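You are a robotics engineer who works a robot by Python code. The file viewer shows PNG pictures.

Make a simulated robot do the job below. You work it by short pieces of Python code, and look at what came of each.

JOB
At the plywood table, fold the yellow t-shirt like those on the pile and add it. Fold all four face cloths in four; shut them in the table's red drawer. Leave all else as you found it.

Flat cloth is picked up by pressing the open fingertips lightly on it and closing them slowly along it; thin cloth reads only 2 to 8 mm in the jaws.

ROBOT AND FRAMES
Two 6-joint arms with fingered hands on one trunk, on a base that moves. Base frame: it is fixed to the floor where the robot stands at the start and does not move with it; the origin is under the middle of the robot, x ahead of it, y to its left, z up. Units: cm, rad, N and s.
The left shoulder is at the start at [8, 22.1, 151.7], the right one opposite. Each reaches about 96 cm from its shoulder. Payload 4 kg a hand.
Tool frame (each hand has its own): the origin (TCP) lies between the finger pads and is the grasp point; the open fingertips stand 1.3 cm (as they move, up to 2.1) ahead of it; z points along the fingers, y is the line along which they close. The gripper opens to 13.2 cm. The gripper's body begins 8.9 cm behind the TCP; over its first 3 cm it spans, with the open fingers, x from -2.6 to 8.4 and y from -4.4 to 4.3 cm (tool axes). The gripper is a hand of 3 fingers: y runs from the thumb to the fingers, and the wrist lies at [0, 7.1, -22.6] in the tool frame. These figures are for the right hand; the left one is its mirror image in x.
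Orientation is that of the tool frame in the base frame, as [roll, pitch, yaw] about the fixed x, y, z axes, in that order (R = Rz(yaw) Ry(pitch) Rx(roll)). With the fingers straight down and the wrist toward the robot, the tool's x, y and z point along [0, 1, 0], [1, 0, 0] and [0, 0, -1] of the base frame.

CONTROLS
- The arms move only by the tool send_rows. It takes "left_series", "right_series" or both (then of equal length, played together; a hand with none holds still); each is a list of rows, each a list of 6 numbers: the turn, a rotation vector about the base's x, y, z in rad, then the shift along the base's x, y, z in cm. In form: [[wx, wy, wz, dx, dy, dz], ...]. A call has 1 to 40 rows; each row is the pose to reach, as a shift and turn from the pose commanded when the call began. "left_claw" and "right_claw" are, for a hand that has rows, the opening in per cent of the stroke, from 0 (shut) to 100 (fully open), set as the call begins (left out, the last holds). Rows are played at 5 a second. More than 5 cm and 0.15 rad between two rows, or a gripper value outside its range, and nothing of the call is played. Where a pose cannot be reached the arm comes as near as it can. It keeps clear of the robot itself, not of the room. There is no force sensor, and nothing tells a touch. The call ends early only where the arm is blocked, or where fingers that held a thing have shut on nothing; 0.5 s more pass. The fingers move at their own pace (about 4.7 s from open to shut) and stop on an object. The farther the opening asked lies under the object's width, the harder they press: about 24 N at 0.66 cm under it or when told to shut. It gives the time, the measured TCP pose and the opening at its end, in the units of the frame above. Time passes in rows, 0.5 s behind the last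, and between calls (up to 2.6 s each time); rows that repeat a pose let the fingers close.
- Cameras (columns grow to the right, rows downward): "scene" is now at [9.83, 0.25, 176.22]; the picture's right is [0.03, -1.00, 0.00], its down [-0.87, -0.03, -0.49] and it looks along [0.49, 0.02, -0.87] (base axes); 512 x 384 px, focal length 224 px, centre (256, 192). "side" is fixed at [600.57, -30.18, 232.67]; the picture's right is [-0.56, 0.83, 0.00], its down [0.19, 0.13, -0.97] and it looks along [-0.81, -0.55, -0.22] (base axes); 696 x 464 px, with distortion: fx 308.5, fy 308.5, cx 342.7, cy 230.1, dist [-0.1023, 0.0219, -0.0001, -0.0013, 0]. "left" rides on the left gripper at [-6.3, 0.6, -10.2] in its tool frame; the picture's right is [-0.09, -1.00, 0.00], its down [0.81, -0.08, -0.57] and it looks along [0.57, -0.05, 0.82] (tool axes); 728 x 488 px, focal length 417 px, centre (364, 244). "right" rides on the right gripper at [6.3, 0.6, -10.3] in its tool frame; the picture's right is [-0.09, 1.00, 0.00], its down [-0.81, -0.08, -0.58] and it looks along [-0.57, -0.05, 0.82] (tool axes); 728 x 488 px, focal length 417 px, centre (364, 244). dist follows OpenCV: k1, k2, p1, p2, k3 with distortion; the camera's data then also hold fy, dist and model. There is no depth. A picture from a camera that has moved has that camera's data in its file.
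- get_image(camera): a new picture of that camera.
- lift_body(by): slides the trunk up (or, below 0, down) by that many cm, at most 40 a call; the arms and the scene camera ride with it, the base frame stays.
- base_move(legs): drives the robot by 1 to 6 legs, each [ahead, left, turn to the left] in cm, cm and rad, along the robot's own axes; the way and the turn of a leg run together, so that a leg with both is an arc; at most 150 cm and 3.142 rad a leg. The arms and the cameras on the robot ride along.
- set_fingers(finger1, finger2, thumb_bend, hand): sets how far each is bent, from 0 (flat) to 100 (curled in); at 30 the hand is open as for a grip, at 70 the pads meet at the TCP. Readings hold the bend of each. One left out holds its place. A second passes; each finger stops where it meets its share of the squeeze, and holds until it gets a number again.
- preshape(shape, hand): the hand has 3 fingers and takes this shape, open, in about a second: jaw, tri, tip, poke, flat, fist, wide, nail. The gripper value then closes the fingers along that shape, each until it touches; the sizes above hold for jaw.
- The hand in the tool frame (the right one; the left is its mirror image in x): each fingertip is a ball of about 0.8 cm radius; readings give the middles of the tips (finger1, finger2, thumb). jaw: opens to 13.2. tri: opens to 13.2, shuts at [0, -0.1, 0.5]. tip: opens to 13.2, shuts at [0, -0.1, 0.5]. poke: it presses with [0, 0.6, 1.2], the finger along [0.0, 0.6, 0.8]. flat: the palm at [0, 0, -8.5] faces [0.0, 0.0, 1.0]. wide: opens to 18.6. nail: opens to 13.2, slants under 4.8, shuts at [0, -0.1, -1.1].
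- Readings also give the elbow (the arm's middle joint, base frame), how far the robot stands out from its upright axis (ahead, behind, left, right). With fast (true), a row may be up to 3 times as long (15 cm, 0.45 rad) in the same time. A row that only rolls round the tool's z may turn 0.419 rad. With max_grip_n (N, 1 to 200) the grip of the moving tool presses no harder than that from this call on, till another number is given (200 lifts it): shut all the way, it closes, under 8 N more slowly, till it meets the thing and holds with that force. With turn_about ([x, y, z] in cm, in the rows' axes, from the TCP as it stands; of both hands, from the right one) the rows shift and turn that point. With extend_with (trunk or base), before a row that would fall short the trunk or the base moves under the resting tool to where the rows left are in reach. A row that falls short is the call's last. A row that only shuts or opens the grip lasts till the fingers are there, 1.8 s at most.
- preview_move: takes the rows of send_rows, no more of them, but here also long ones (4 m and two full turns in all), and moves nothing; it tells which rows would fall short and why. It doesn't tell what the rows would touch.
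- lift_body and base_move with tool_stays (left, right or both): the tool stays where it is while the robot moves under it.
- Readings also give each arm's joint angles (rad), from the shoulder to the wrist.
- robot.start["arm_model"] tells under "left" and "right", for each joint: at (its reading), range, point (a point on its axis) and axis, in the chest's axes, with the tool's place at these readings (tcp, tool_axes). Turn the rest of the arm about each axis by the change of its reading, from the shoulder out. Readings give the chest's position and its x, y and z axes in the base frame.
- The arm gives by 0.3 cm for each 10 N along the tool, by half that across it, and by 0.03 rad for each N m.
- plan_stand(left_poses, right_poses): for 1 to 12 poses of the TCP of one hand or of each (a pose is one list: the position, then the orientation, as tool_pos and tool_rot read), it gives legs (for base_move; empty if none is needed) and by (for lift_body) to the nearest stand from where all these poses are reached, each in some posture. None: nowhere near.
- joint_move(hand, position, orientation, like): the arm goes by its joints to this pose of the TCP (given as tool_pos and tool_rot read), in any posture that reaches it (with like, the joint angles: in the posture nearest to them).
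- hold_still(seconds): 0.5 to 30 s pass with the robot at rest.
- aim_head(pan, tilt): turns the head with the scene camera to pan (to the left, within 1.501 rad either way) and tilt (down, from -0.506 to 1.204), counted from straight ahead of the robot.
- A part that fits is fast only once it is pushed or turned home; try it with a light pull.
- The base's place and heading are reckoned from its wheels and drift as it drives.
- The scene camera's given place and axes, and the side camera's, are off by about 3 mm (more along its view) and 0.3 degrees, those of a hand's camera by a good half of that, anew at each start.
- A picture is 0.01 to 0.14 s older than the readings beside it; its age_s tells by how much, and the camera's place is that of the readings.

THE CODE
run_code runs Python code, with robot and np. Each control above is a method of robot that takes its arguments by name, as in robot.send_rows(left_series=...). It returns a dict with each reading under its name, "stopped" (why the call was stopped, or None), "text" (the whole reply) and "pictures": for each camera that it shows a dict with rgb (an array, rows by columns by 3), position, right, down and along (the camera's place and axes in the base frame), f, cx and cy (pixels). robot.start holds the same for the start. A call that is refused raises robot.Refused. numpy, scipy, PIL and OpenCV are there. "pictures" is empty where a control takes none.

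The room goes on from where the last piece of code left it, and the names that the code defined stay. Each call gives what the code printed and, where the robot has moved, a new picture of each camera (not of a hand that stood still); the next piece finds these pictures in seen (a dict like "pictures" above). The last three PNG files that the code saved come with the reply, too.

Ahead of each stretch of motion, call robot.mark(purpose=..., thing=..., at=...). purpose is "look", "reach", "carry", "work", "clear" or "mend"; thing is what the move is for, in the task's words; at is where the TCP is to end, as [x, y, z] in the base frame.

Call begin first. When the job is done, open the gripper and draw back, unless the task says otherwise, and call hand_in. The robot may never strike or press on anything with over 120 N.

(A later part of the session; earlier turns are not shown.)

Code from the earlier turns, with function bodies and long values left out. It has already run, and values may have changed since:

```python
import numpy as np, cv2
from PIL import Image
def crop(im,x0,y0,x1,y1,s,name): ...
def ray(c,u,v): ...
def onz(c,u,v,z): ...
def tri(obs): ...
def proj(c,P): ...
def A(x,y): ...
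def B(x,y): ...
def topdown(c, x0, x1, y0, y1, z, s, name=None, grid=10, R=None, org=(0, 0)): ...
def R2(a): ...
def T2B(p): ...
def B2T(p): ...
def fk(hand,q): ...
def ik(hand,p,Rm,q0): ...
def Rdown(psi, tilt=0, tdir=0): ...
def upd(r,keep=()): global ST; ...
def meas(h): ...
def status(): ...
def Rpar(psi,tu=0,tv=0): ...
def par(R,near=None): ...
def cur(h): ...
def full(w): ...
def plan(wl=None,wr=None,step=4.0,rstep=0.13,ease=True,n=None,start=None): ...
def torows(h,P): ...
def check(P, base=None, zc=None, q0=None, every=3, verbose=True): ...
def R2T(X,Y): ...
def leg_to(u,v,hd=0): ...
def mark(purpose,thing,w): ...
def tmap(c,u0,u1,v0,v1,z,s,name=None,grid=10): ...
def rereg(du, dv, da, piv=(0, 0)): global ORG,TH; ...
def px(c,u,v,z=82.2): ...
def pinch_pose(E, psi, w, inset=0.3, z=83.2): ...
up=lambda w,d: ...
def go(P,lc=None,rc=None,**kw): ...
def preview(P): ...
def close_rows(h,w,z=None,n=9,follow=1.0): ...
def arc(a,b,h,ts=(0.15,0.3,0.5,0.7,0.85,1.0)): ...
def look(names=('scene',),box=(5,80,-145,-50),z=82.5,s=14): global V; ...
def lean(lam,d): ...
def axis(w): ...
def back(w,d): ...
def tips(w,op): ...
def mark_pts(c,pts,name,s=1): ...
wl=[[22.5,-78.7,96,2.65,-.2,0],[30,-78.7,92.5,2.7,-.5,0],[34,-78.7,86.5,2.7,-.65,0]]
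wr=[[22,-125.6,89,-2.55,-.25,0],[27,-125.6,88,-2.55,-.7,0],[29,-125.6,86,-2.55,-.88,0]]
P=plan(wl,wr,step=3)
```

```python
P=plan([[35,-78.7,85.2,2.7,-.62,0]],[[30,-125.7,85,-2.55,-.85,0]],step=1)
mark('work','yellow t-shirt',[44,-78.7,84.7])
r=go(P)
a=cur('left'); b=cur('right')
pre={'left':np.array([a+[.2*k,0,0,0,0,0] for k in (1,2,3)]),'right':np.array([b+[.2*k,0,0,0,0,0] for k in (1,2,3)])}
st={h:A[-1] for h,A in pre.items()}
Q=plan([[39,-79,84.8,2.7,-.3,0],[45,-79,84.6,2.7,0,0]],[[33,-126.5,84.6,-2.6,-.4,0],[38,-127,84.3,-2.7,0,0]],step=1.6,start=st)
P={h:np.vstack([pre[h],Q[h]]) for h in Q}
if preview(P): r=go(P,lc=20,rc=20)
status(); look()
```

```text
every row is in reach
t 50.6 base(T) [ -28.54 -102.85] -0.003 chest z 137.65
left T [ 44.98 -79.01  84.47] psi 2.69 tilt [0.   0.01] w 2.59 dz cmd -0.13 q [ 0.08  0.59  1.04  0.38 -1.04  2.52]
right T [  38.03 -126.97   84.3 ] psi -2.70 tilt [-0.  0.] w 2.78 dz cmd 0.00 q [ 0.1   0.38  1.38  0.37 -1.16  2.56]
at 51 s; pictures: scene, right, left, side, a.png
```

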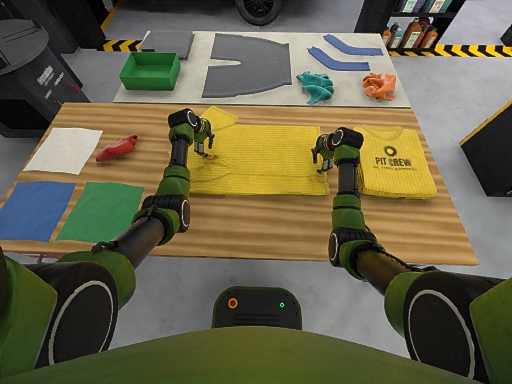

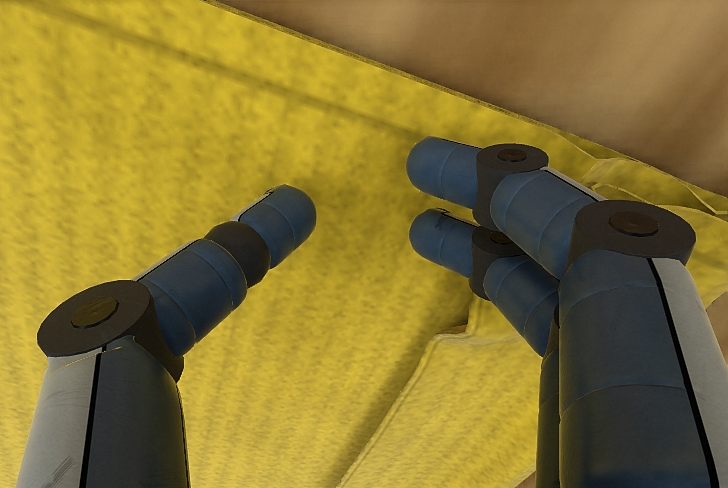

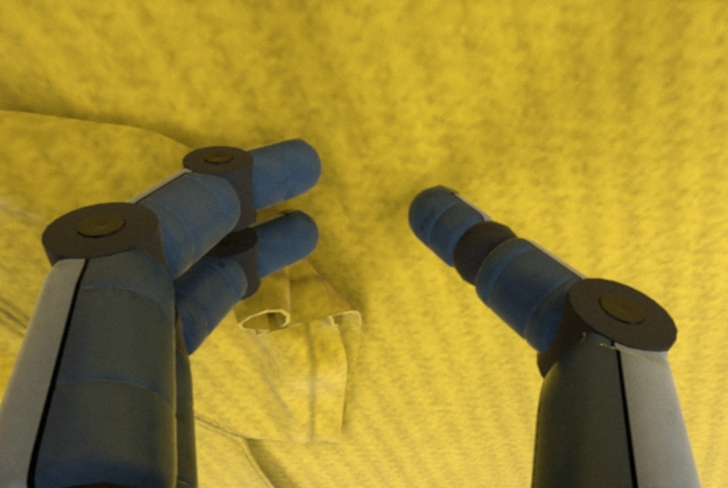

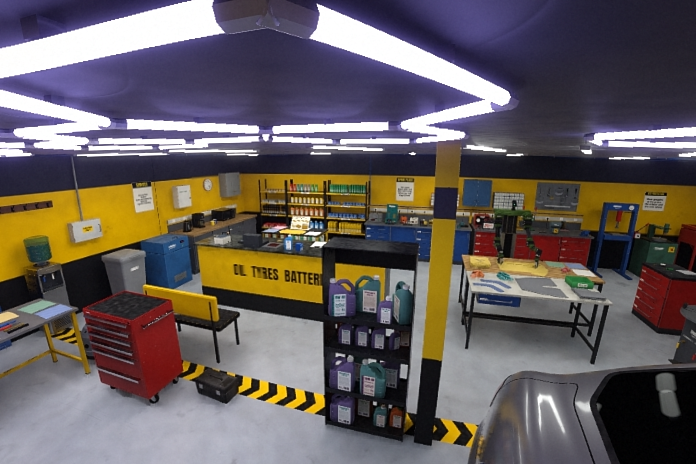

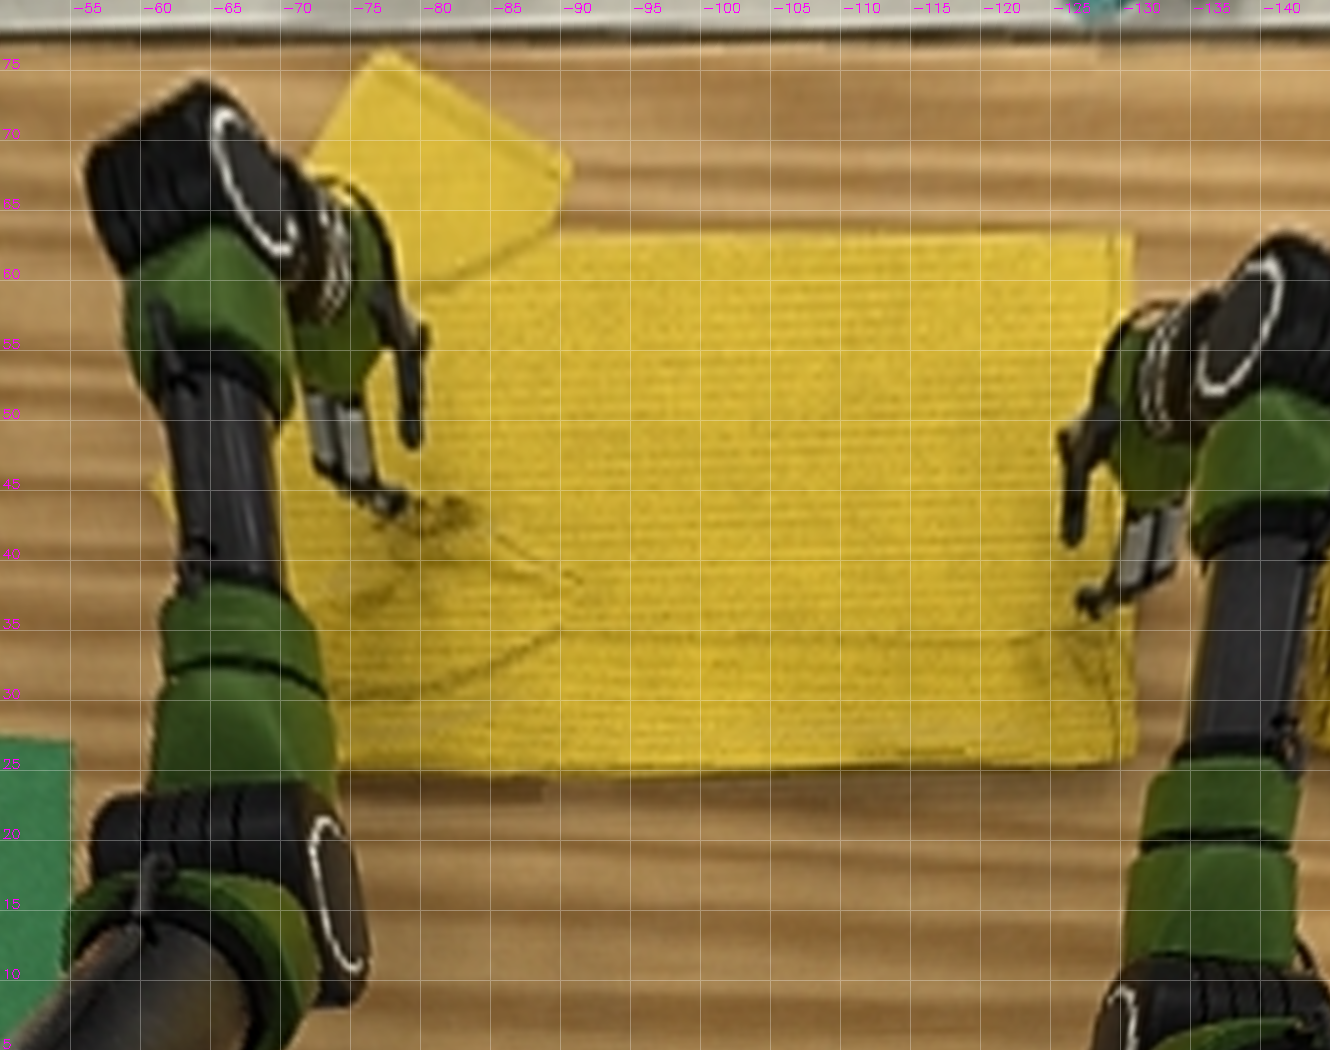

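```python
mark('reach','yellow t-shirt',[72.3,-79.6,83.4])
P=plan([[46,-79,89,2.68],[50.5,-79.6,96.5,2.6]],[[38.5,-127.2,89,-2.7],[40,-128,96.5,-2.7]])
r=go(P,lc=2.5/.132,rc=2.5/.132)
if not r['bad']:
    r=upd(robot.base_move(legs=[leg_to(-8,-102.8)])); 
    if not r['stopped']: r=upd(robot.lift_body(by=-6.5))
status(); look(box=(15,85,-145,-50))
```

```text
t 56.5 base(T) [  -8.13 -102.36] -0.001 chest z 131.11
left T [ 70.29 -79.52  89.9 ] psi 2.60 tilt [0.   0.01] w 2.51 dz cmd 0.00 q [ 0.07  0.83  0.98  0.4  -1.23  2.5 ]
right T [  59.86 -127.89   90.05] psi -2.70 tilt [-0. -0.] w 2.51 dz cmd 0.00 q [ 0.12  0.52  1.54  0.35 -1.44  2.65]
at 57 s; pictures: scene, right, left, side, a.png
```

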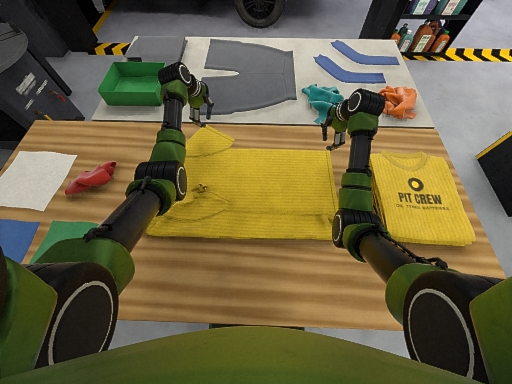

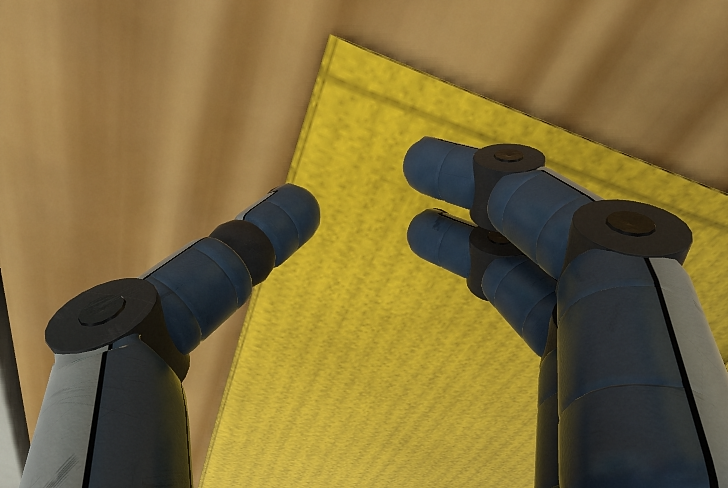

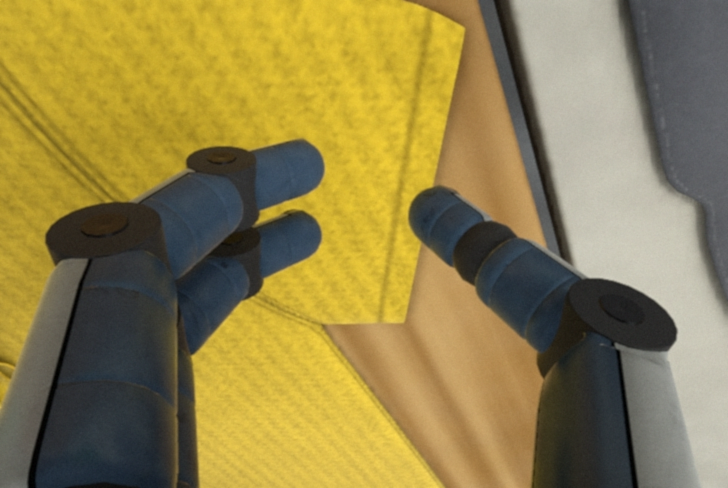

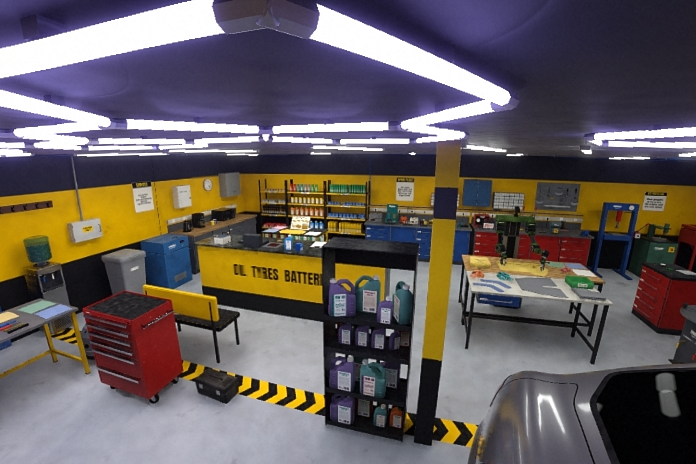

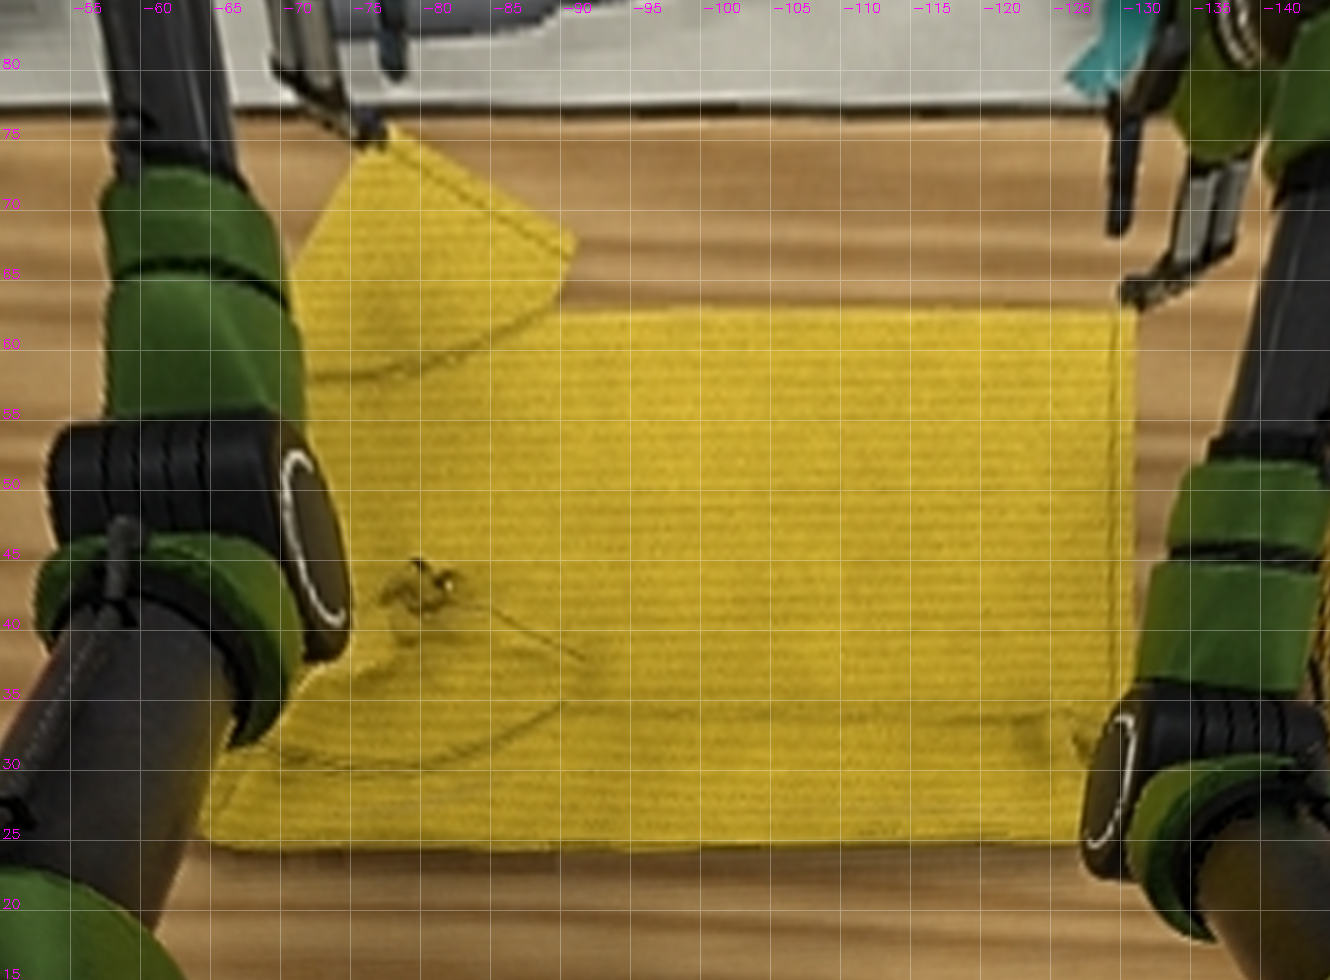

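```python
lc,rc=seen['left'],seen['right']
T=px(lc,465,27); C=px(lc,405,322); Hc=px(rc,331,35); print('tip',T,'cuff',C,'armpit',px(lc,324,325),'hem',Hc,px(rc,203,486),px(rc,726,195))
def thumb_pose(E,psi,w,inset=0.2,z=83.4):
    y=np.array([np.cos(psi),np.sin(psi)])
    return np.r_[np.array(E[:2])+y*(inset+w/2+0.85),z,psi,0,0]
d=(C-T)/np.linalg.norm(C-T)
gl=thumb_pose(T+d*3.6,2.65,2.5); gr=thumb_pose(Hc+np.array([0,3.3,0]),-2.72,2.5)
print(gl,gr,tips(gl,2.5),tips(gr,2.5))
P=plan([up(gl,2),gl],[up(gr,2),gr]); q=check(P,every=10); preview(P)
def close_end(g,w,sgn):
    e=g.copy(); e[:2]+=sgn*np.array([np.cos(g[3]),np.sin(g[3])])*(w/2-.15); return e
a=close_end(gl,2.5,1); b=close_end(gr,2.5,1); print(a,b)
wl=[[66,a[1],94,2.62,.1,0],[52,a[1],100,2.6,.4,.05],[41,a[1],95,2.55,.65,.12],[36,a[1],87,2.55,.75,.15]]
wr=[[58,b[1],88,-2.68,.15,0],[52,b[1],90,-2.62,.5,-.05],[47.5,b[1],88.5,-2.55,.75,-.1],[45.5,b[1],86,-2.55,.85,-.1]]
Pf=plan(wl,wr,start={'left':a,'right':b},step=3); check(Pf,q0=q,every=3)
Pall={h:np.vstack([P[h],Pf[h]]) for h in P}; preview(Pall)
```

```text
tip [ 75.62 -77.61  82.2 ] cuff [ 67.42 -91.33  82.2 ] armpit [ 62.9  -89.42  82.2 ] hem [  62.37 -130.81   82.2 ] [ 62.2 -92.1  82.2] [  42.11 -130.68   82.2 ]
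[ 71.74 -79.62  83.4    2.65   0.     0.  ] [  60.27 -128.46   83.4    -2.72    0.      0.  ] [[ 69.33 -79.69  82.9 ]
 [ 70.46 -77.57  82.9 ]
 [ 73.6  -80.61  82.98]] [[  58.85 -130.41   82.9 ]
 [  57.86 -128.22   82.9 ]
 [  62.19 -127.6    82.98]]
l 0 [ 70.82 -79.56  88.9    2.62   0.     0.  ] [ 0.07  0.84  0.91  0.4  -1.17  2.5 ] e 0.00 m 0.50
l 3 [ 71.74 -79.62  83.4    2.65   0.     0.  ] [ 0.06  0.89  0.65  0.42 -0.97  2.45] e 0.00 m 0.55
left n 4 worst 0.00 margin 0.50 maxdq 0.12 elbow z 109
r 0 [  60.01 -128.09   89.     -2.71   -0.     -0.  ] [ 0.12  0.51  1.5   0.35 -1.41  2.64] e 0.00 m 0.36
r 3 [  60.27 -128.46   83.4    -2.72    0.      0.  ] [ 0.13  0.48  1.39  0.36 -1.27  2.59] e 0.00 m 0.41
right n 4 worst 0.00 margin 0.36 maxdq 0.06 elbow z 100
every row is in reach
[ 70.77 -79.1   83.4    2.65   0.     0.  ] [  59.27 -128.91   83.4    -2.72    0.      0.  ]
l 0 [ 70.6  -79.1   84.35   2.65   0.     0.  ] [ 0.07  0.83  0.81  0.41 -1.05  2.48] e 0.00 m 0.52
l 3 [ 67.88 -79.1   91.52   2.63   0.06   0.  ] [ 0.08  0.71  1.22  0.39 -1.28  2.55] e 0.00 m 0.45
l 6 [ 61.47 -79.1   97.19   2.61   0.2    0.01] [ 0.09  0.52  1.7   0.39 -1.44  2.59] e 0.00 m 0.41
l 9 [ 53.3  -79.1   99.93   2.6    0.37   0.04] [ 0.1   0.28  2.13  0.39 -1.45  2.57] e 0.00 m 0.43
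l 12 [ 45.04 -79.1   97.79   2.57   0.56   0.09] [ 0.12 -0.09  2.41  0.43 -1.22  2.4 ] e 0.00 m 0.16
l 15 [ 38.54 -79.1   92.17   2.55   0.7    0.13] [ 0.13 -0.46  2.44  0.59 -0.81  2.08] e 0.00 m 0.13
l 18 [ 36.   -79.1   87.     2.55   0.75   0.15] [ 0.15 -0.6   2.33  0.82 -0.59  1.77] e 0.00 m 0.23
left n 19 worst 0.00 margin 0.11 maxdq 0.16 elbow z 93
r 0 [  59.26 -128.91   83.83   -2.72    0.01    0.  ] [ 0.14  0.45  1.45  0.37 -1.29  2.59] e 0.00 m 0.42
r 3 [  58.57 -128.91   87.01   -2.69    0.09    0.  ] [ 0.15  0.4   1.6   0.39 -1.32  2.57] e 0.00 m 0.44
r 6 [  56.21 -128.91   89.1    -2.66    0.27   -0.01] [ 0.17  0.26  1.82  0.45 -1.25  2.49] e 0.00 m 0.52
r 9 [  52.55 -128.91   89.98   -2.63    0.47   -0.04] [ 0.19  0.06  2.03  0.52 -1.09  2.34] e 0.00 m 0.54
r 12 [  49.14 -128.91   89.34   -2.57    0.66   -0.09] [ 0.21 -0.14  2.12  0.68 -0.88  2.07] e 0.00 m 0.44
r 15 [  46.51 -128.91   87.63   -2.55    0.8    -0.1 ] [ 0.24 -0.29  2.12  0.93 -0.71  1.73] e 0.00 m 0.44
r 18 [  45.5  -128.91   86.     -2.55    0.85   -0.1 ] [ 0.26 -0.34  2.08  1.1  -0.66  1.54] e 0.00 m 0.48
right n 19 worst 0.00 margin 0.42 maxdq 0.11 elbow z 93
every row is in reach
at 57 s; pictures: scene, side
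```

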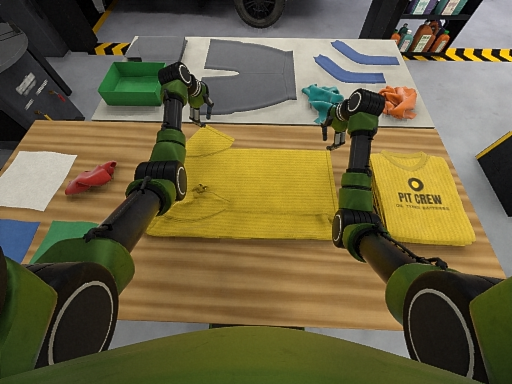

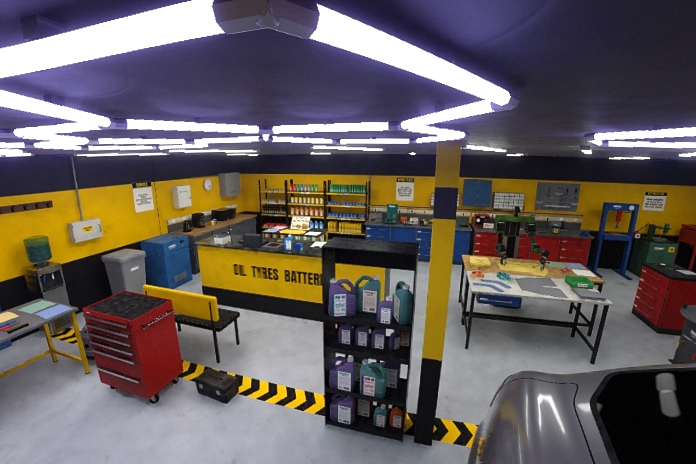

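```python
gr[1]+=0.5
def descend(gl=None,gr=None,via=2.0):
    P=plan(None if gl is None else [up(gl,via),up(gl,.5)],None if gr is None else [up(gr,via),up(gr,.5)])
    return {h:np.vstack([A,up(A[-1],-.5)]) for h,A in P.items()}
mark('reach','yellow t-shirt',gl)
r=go(descend(gl,gr)); status()
if not r['bad']:
    r=go({'left':close_rows('left',2.5,n=7,follow=-1),'right':close_rows('right',2.5,n=7,follow=-1)},lc=0,rc=0); status()
```

```text
t 58.1 base(T) [  -8.14 -102.37] -0.001 chest z 131.14
left T [ 71.76 -79.58  83.57] psi 2.65 tilt [0. 0.] w 2.54 dz cmd 0.17 q [ 0.07  0.9   0.66  0.42 -0.98  2.45]
right T [  60.23 -127.92   83.55] psi -2.72 tilt [-0. -0.] w 2.54 dz cmd 0.15 q [ 0.11  0.48  1.4   0.35 -1.27  2.61]
t 60.2 base(T) [  -8.13 -102.36] -0.001 chest z 131.12
left T [ 70.88 -79.06  83.64] psi 2.65 tilt [0. 0.] w 0.0 dz cmd 0.24 q [ 0.07  0.85  0.75  0.41 -1.02  2.46]
right T [  59.27 -128.37   83.56] psi -2.72 tilt [-0.  0.] w 0.0 dz cmd 0.16 q [ 0.12  0.45  1.44  0.36 -1.29  2.6 ]
at 60 s; pictures: scene, right, left, side
```

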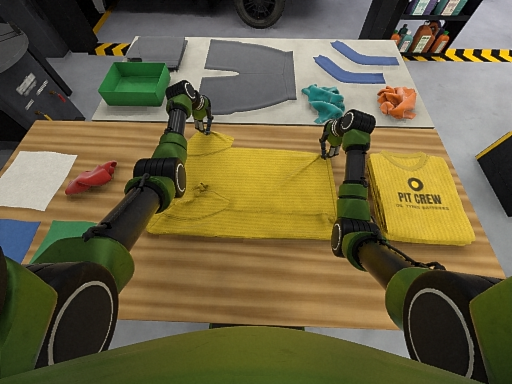

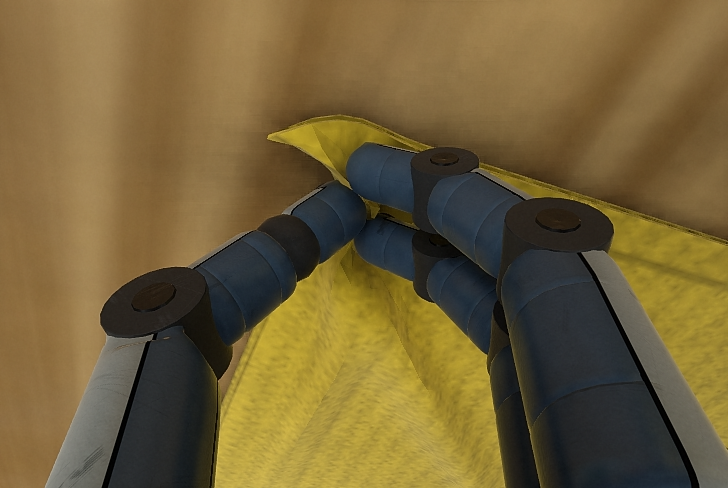

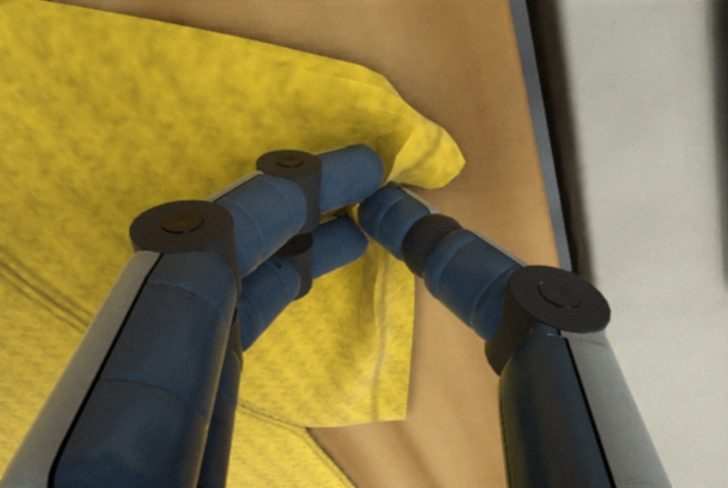

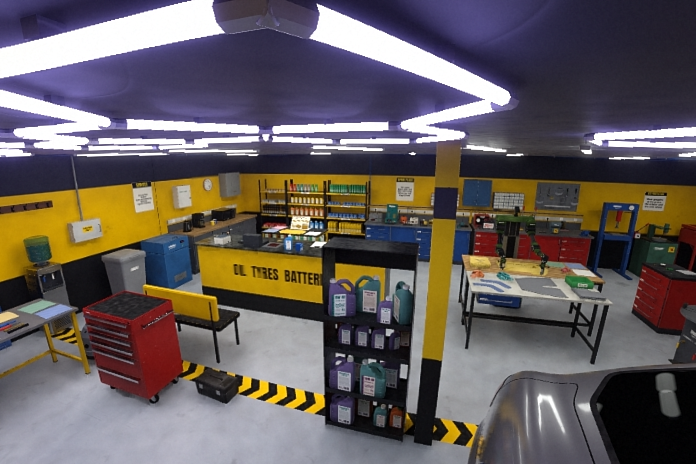

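```python
a=cur('left'); b=cur('right')
wl=[[66,a[1],92.5,2.62,.1,0],[53,a[1],98,2.6,.4,.05],[42.5,a[1],94,2.55,.68,.12],[38,a[1],87,2.55,.85,.15]]
wr=[[57.5,b[1],87,-2.68,.15,0],[53,b[1],88.7,-2.62,.5,-.05],[49,b[1],87.7,-2.55,.78,-.1],[47.3,b[1],86,-2.55,.95,-.1]]
P=plan(wl,wr,step=3); mark('work','yellow t-shirt',wl[-1])
if preview(P): r=go(P)
status(); look(box=(15,85,-145,-50))
```

```text
every row is in reach
t 64.4 base(T) [  -8.13 -102.36] -0.001 chest z 131.13
left T [ 37.94 -79.07  87.06] psi 2.55 tilt [0.85 0.15] w 0.0 dz cmd 0.06 q [ 0.15 -0.57  2.26  1.03 -0.52  1.54]
right T [  47.23 -128.37   85.98] psi -2.55 tilt [ 0.95 -0.1 ] w 0.0 dz cmd -0.02 q [ 0.23 -0.31  2.01  1.3  -0.57  1.31]
at 64 s; pictures: scene, right, left, side, a.png
```

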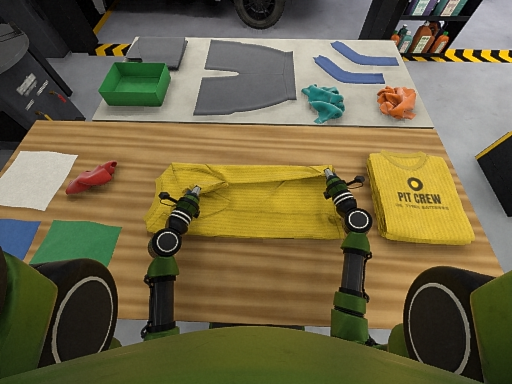

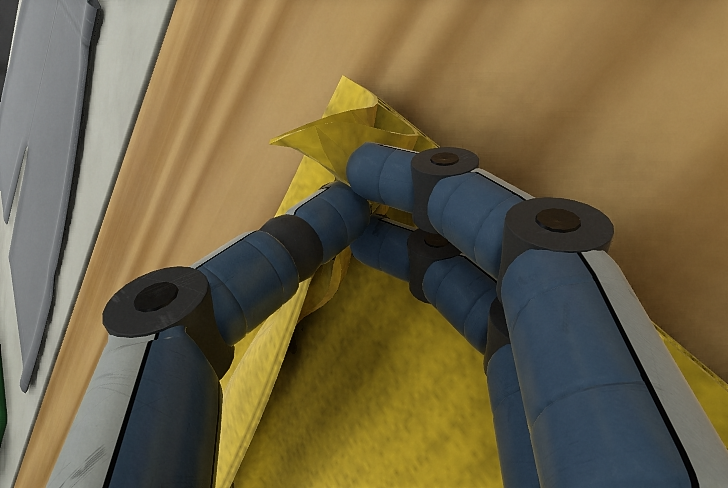

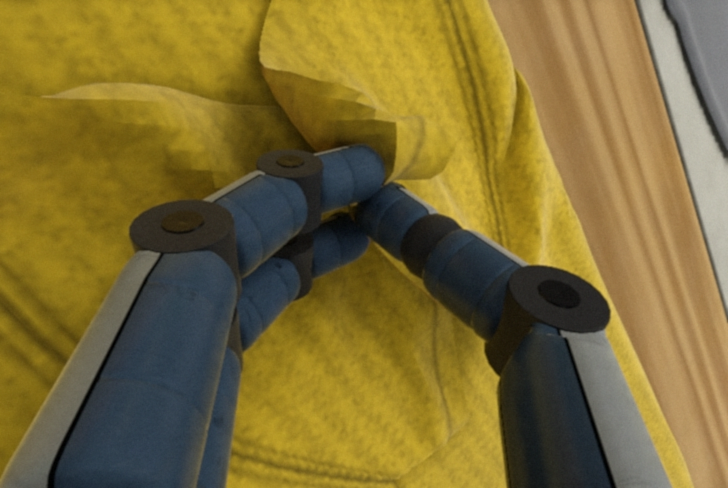

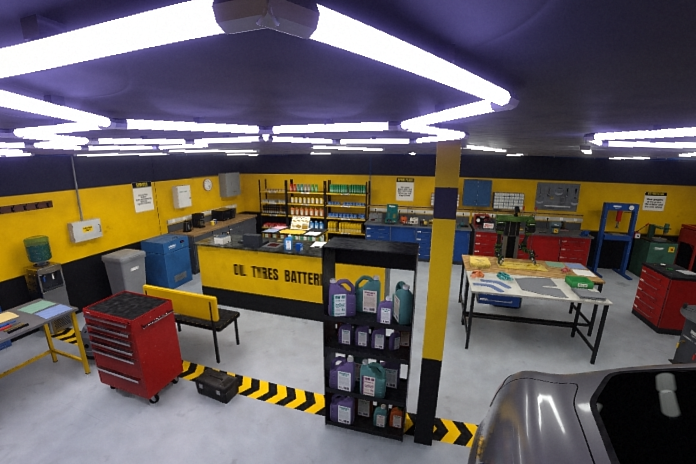

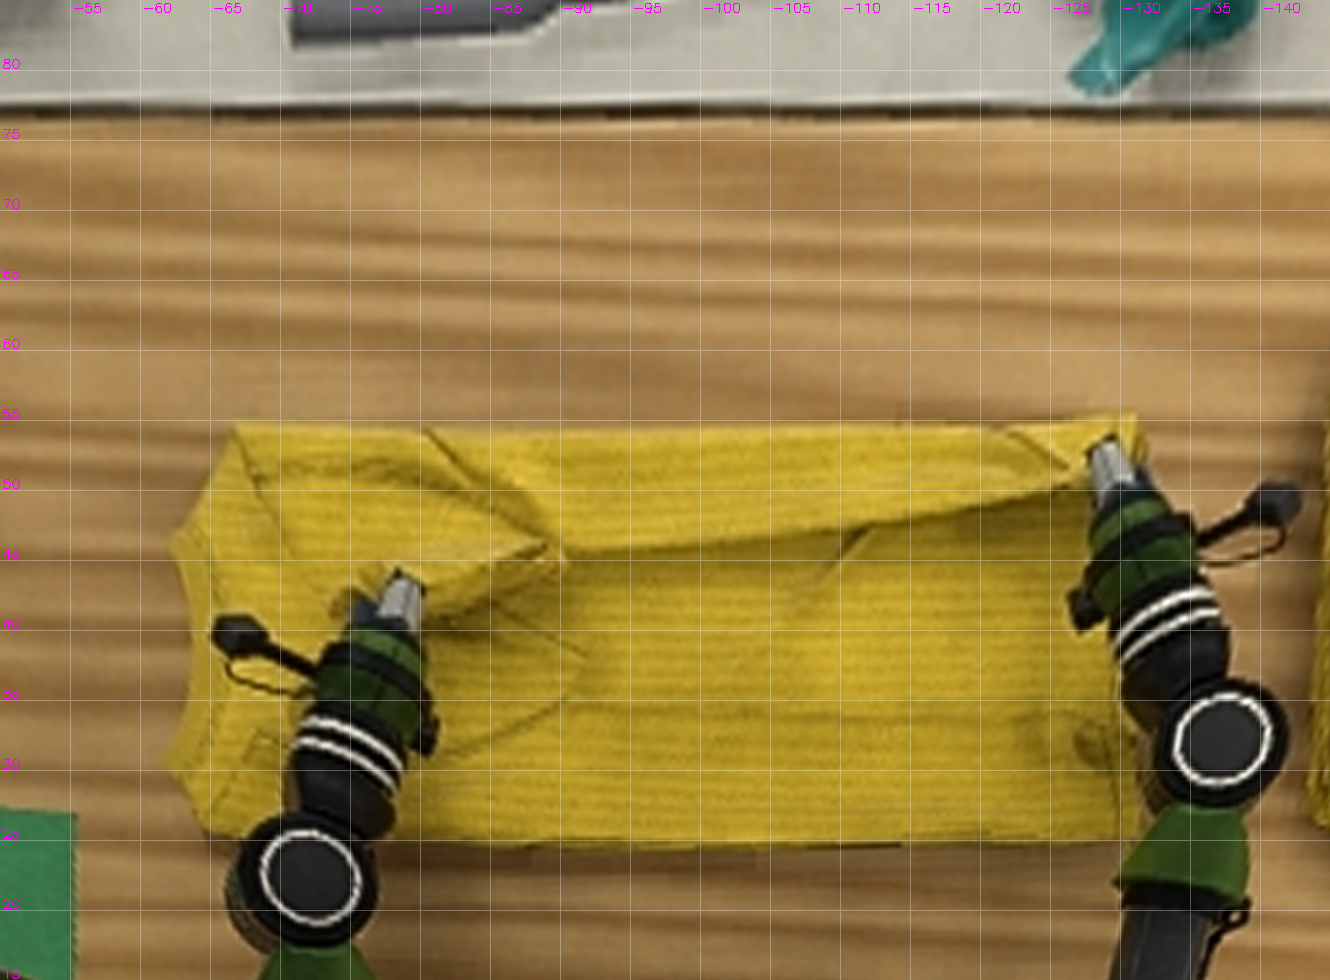

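```python
P=plan([[35,a[1],86.0,2.55,.72,.15]],[[42.8,b[1],85.4,-2.55,.9,-.1]],step=1.5)
mark('work','yellow t-shirt',[31,a[1],85])
if preview(P): r=go(P)
look(box=(15,85,-145,-50)); Image.open('a.png').save('b.png')
a=cur('left'); b=cur('right')
Q=plan([[34.3,a[1],86.1,2.55,.55,.15],[32.5,a[1],85.4,2.55,.25,.1],[29.5,a[1],85.2,2.55,0.05,0.05]],[[42,b[1],85.5,-2.55,.65,-.1],[40,b[1],84.7,-2.6,.25,0],[36.5,b[1],84.5,-2.65,0,0]],step=1.3)
if not r['bad'] and preview(Q): r=go(Q,lc=19,rc=19)
status(); look(box=(15,85,-145,-50))
```

```text
every row is in reach
every row is in reach
t 69.2 base(T) [  -8.13 -102.36] -0.001 chest z 131.13
left T [ 29.52 -79.09  85.2 ] psi 2.55 tilt [0.05 0.05] w 2.48 dz cmd 0.00 q [ 0.18 -0.33  2.41  0.43 -1.5   2.44]
right T [  36.55 -128.44   84.45] psi -2.65 tilt [0. 0.] w 2.59 dz cmd -0.05 q [ 0.23 -0.11  2.19  0.44 -1.53  2.53]
at 69 s; pictures: scene, right, left, side, b.png, a.png
```

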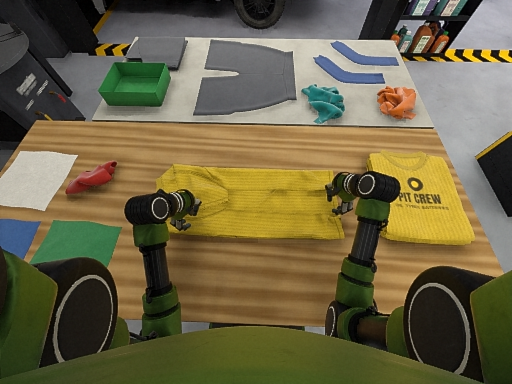

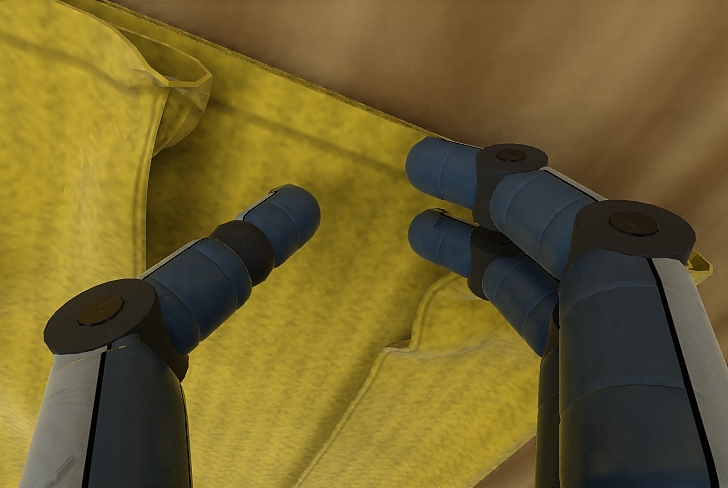

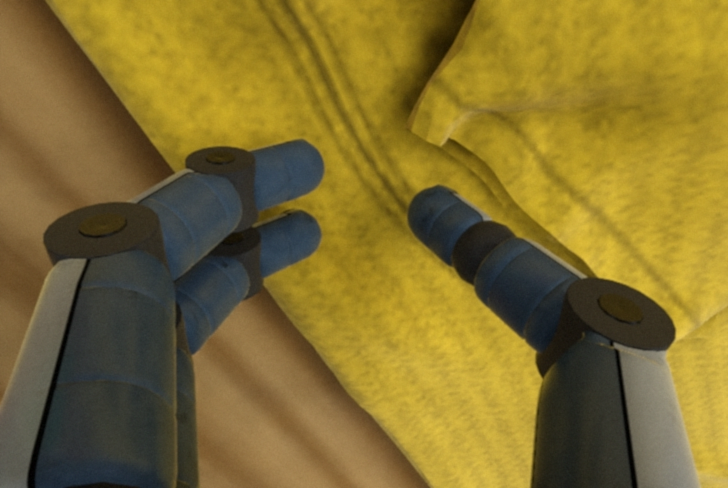

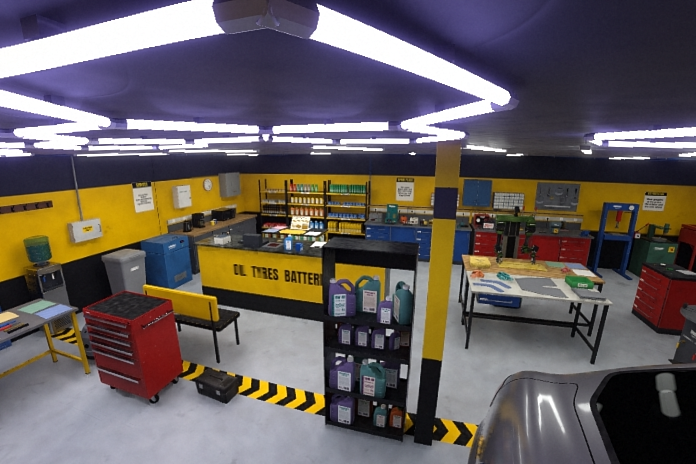

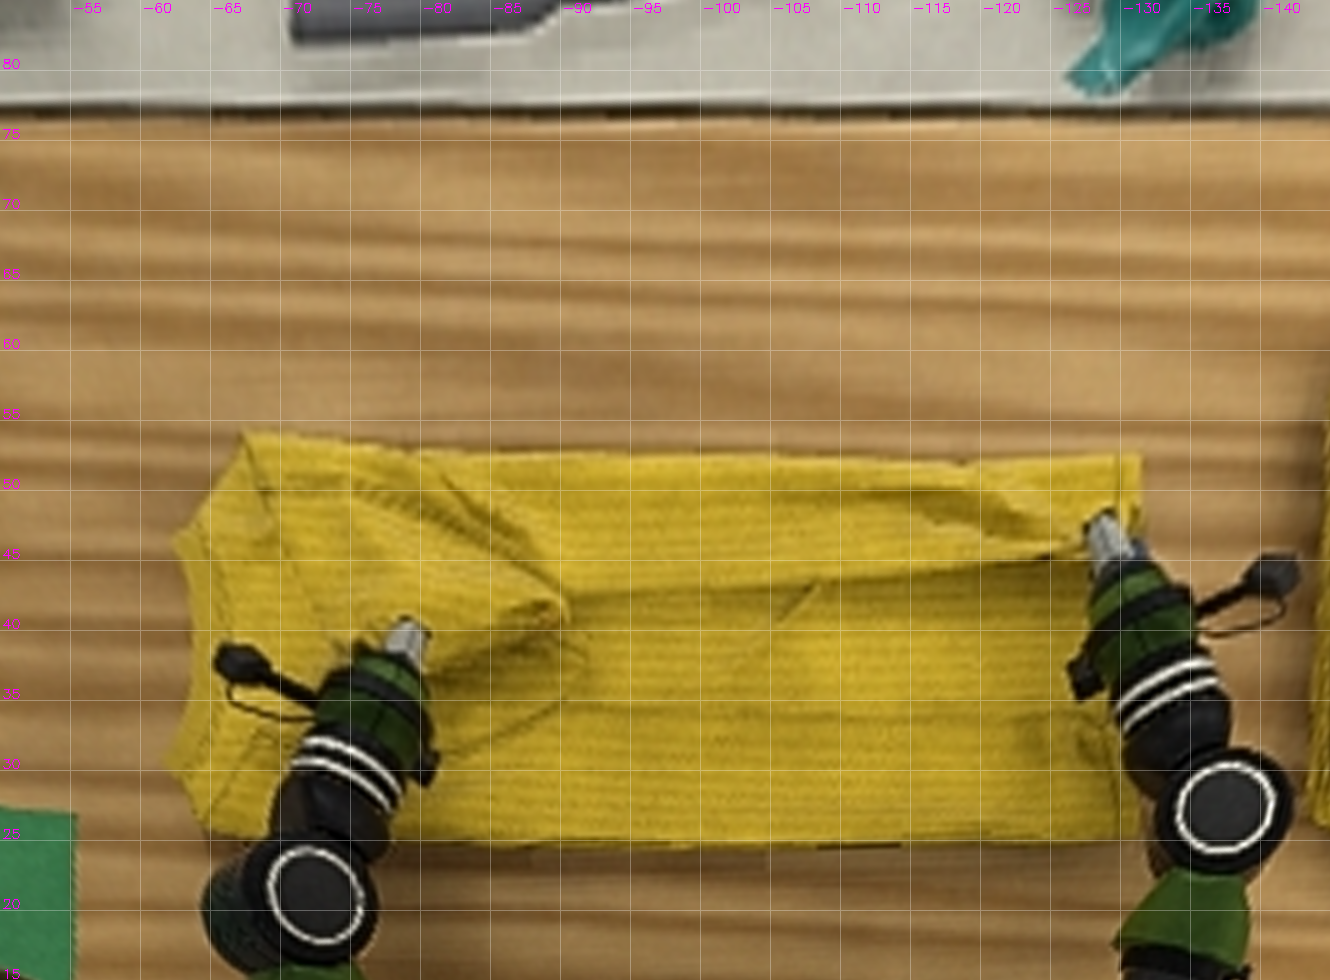

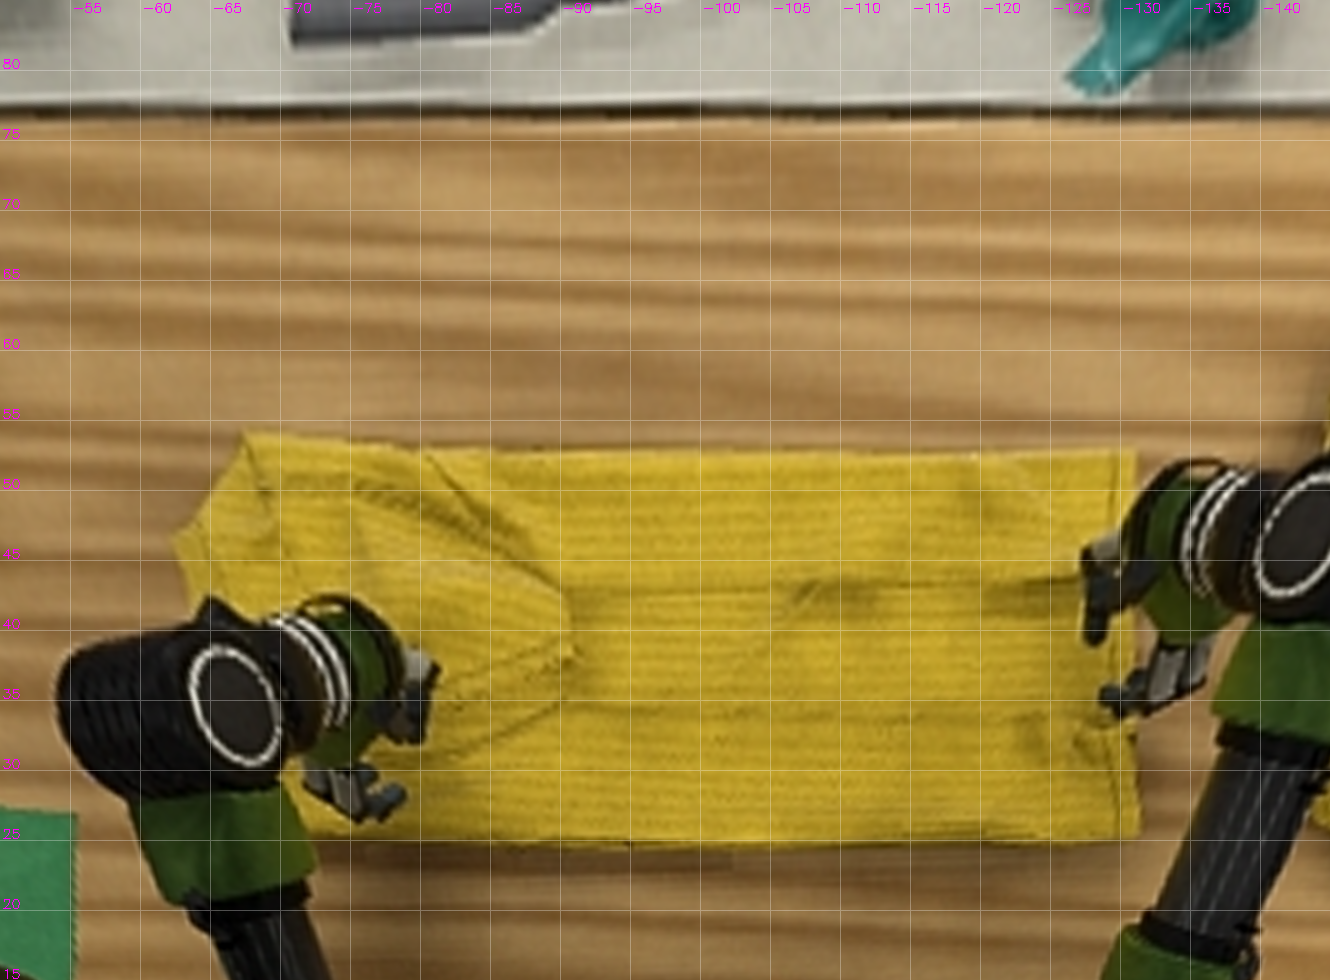

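```python
rc=seen['right']
print('hem',px(rc,50,0),px(rc,445,138),px(rc,712,268,83),'flap',px(rc,205,72,83),px(rc,165,80,84))
tmap(rc,20,55,-135,-105,82.5,25,'b.png',5)
for psr in (-1.8,-2.0,-2.2):
    gl=thumb_pose((47.8,-130.8),1.57,3,z=83.55); gr=pinch_pose((27.8,-130.8),psr,3,z=83.55)
    print(gl,gr)
    P=plan([[33,-88,95,2.4],[46,-112,97,1.9],up(gl,5),gl],[[35,-128.5,89,-2.5],[31,-128.5,90,(psr-2.5)/2],up(gr,4),gr]); q=check(P,every=30); preview(P)
```

```text
hem [  46.16 -130.06   82.2 ] [  34.9  -130.81   82.2 ] [  24.1  -130.53   83.  ] flap [  41.92 -130.13   83.  ] [  42.54 -129.91   84.  ]
[  47.8  -128.25   83.55    1.57    0.      0.  ] [  28.4  -128.22   83.55   -1.8     0.      0.  ]
l 0 [ 29.72 -79.77  86.29   2.54   0.04   0.04] [ 0.15 -0.32  2.43  0.43 -1.53  2.48] e 0.00 m 0.14
l 18 [  47.8  -128.25   83.55    1.57    0.      0.  ] [-0.71  0.76  0.91  0.55 -1.22  2.21] e 0.00 m 0.78
left n 19 worst 0.00 margin 0.08 maxdq 0.17 elbow z 93
r 0 [  36.39 -128.42   85.     -2.64    0.      0.  ] [ 0.24 -0.11  2.21  0.45 -1.55  2.52] e 0.00 m 0.36
r 18 [  28.4  -128.22   83.55   -1.8     0.      0.  ] [ 0.37 -0.19  2.24  0.78 -2.01  1.79] e 0.41 m 0.00
right n 19 worst 2.54 margin 0.00 maxdq 0.07 elbow z 93
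right hand would fall short: row 14, 15, 16, 17, 18 (row 14: joint 5 at its end (1 is at the shoulder); short by 0.5 cm and 0.07 rad; the last pose is in reach with the trunk moved by 5.0 cm; with extend_with the robot looks for a place from which the rows are in reach)
[  47.8  -128.25   83.55    1.57    0.      0.  ] [  28.9  -128.39   83.55   -2.      0.      0.  ]
l 0 [ 29.72 -79.77  86.29   2.54   0.04   0.04] [ 0.15 -0.32  2.43  0.43 -1.53  2.48] e 0.00 m 0.14
l 18 [  47.8  -128.25   83.55    1.57    0.      0.  ] [-0.71  0.76  0.91  0.55 -1.22  2.21] e 0.00 m 0.78
left n 19 worst 0.00 margin 0.08 maxdq 0.17 elbow z 93
r 0 [  36.39 -128.42   85.     -2.64    0.      0.  ] [ 0.24 -0.11  2.21  0.45 -1.55  2.52] e 0.00 m 0.36
r 18 [  28.9  -128.39   83.55   -2.      0.      0.  ] [ 0.38 -0.21  2.26  0.75 -1.9   1.93] e 0.00 m 0.11
right n 19 worst 0.00 margin 0.00 maxdq 0.06 elbow z 93
every row is in reach
[  47.8  -128.25   83.55    1.57    0.      0.  ] [  29.36 -128.66   83.55   -2.2     0.      0.  ]
l 0 [ 29.72 -79.77  86.29   2.54   0.04   0.04] [ 0.15 -0.32  2.43  0.43 -1.53  2.48] e 0.00 m 0.14
l 18 [  47.8  -128.25   83.55    1.57    0.      0.  ] [-0.71  0.76  0.91  0.55 -1.22  2.21] e 0.00 m 0.78
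left n 19 worst 0.00 margin 0.08 maxdq 0.17 elbow z 93
r 0 [  36.39 -128.42   85.     -2.64    0.      0.  ] [ 0.24 -0.11  2.21  0.45 -1.55  2.52] e 0.00 m 0.36
r 18 [  29.36 -128.66   83.55   -2.2     0.      0.  ] [ 0.37 -0.23  2.28  0.69 -1.78  2.07] e 0.00 m 0.23
right n 19 worst 0.00 margin 0.11 maxdq 0.06 elbow z 93
every row is in reach
at 69 s; pictures: scene, side, b.png
```

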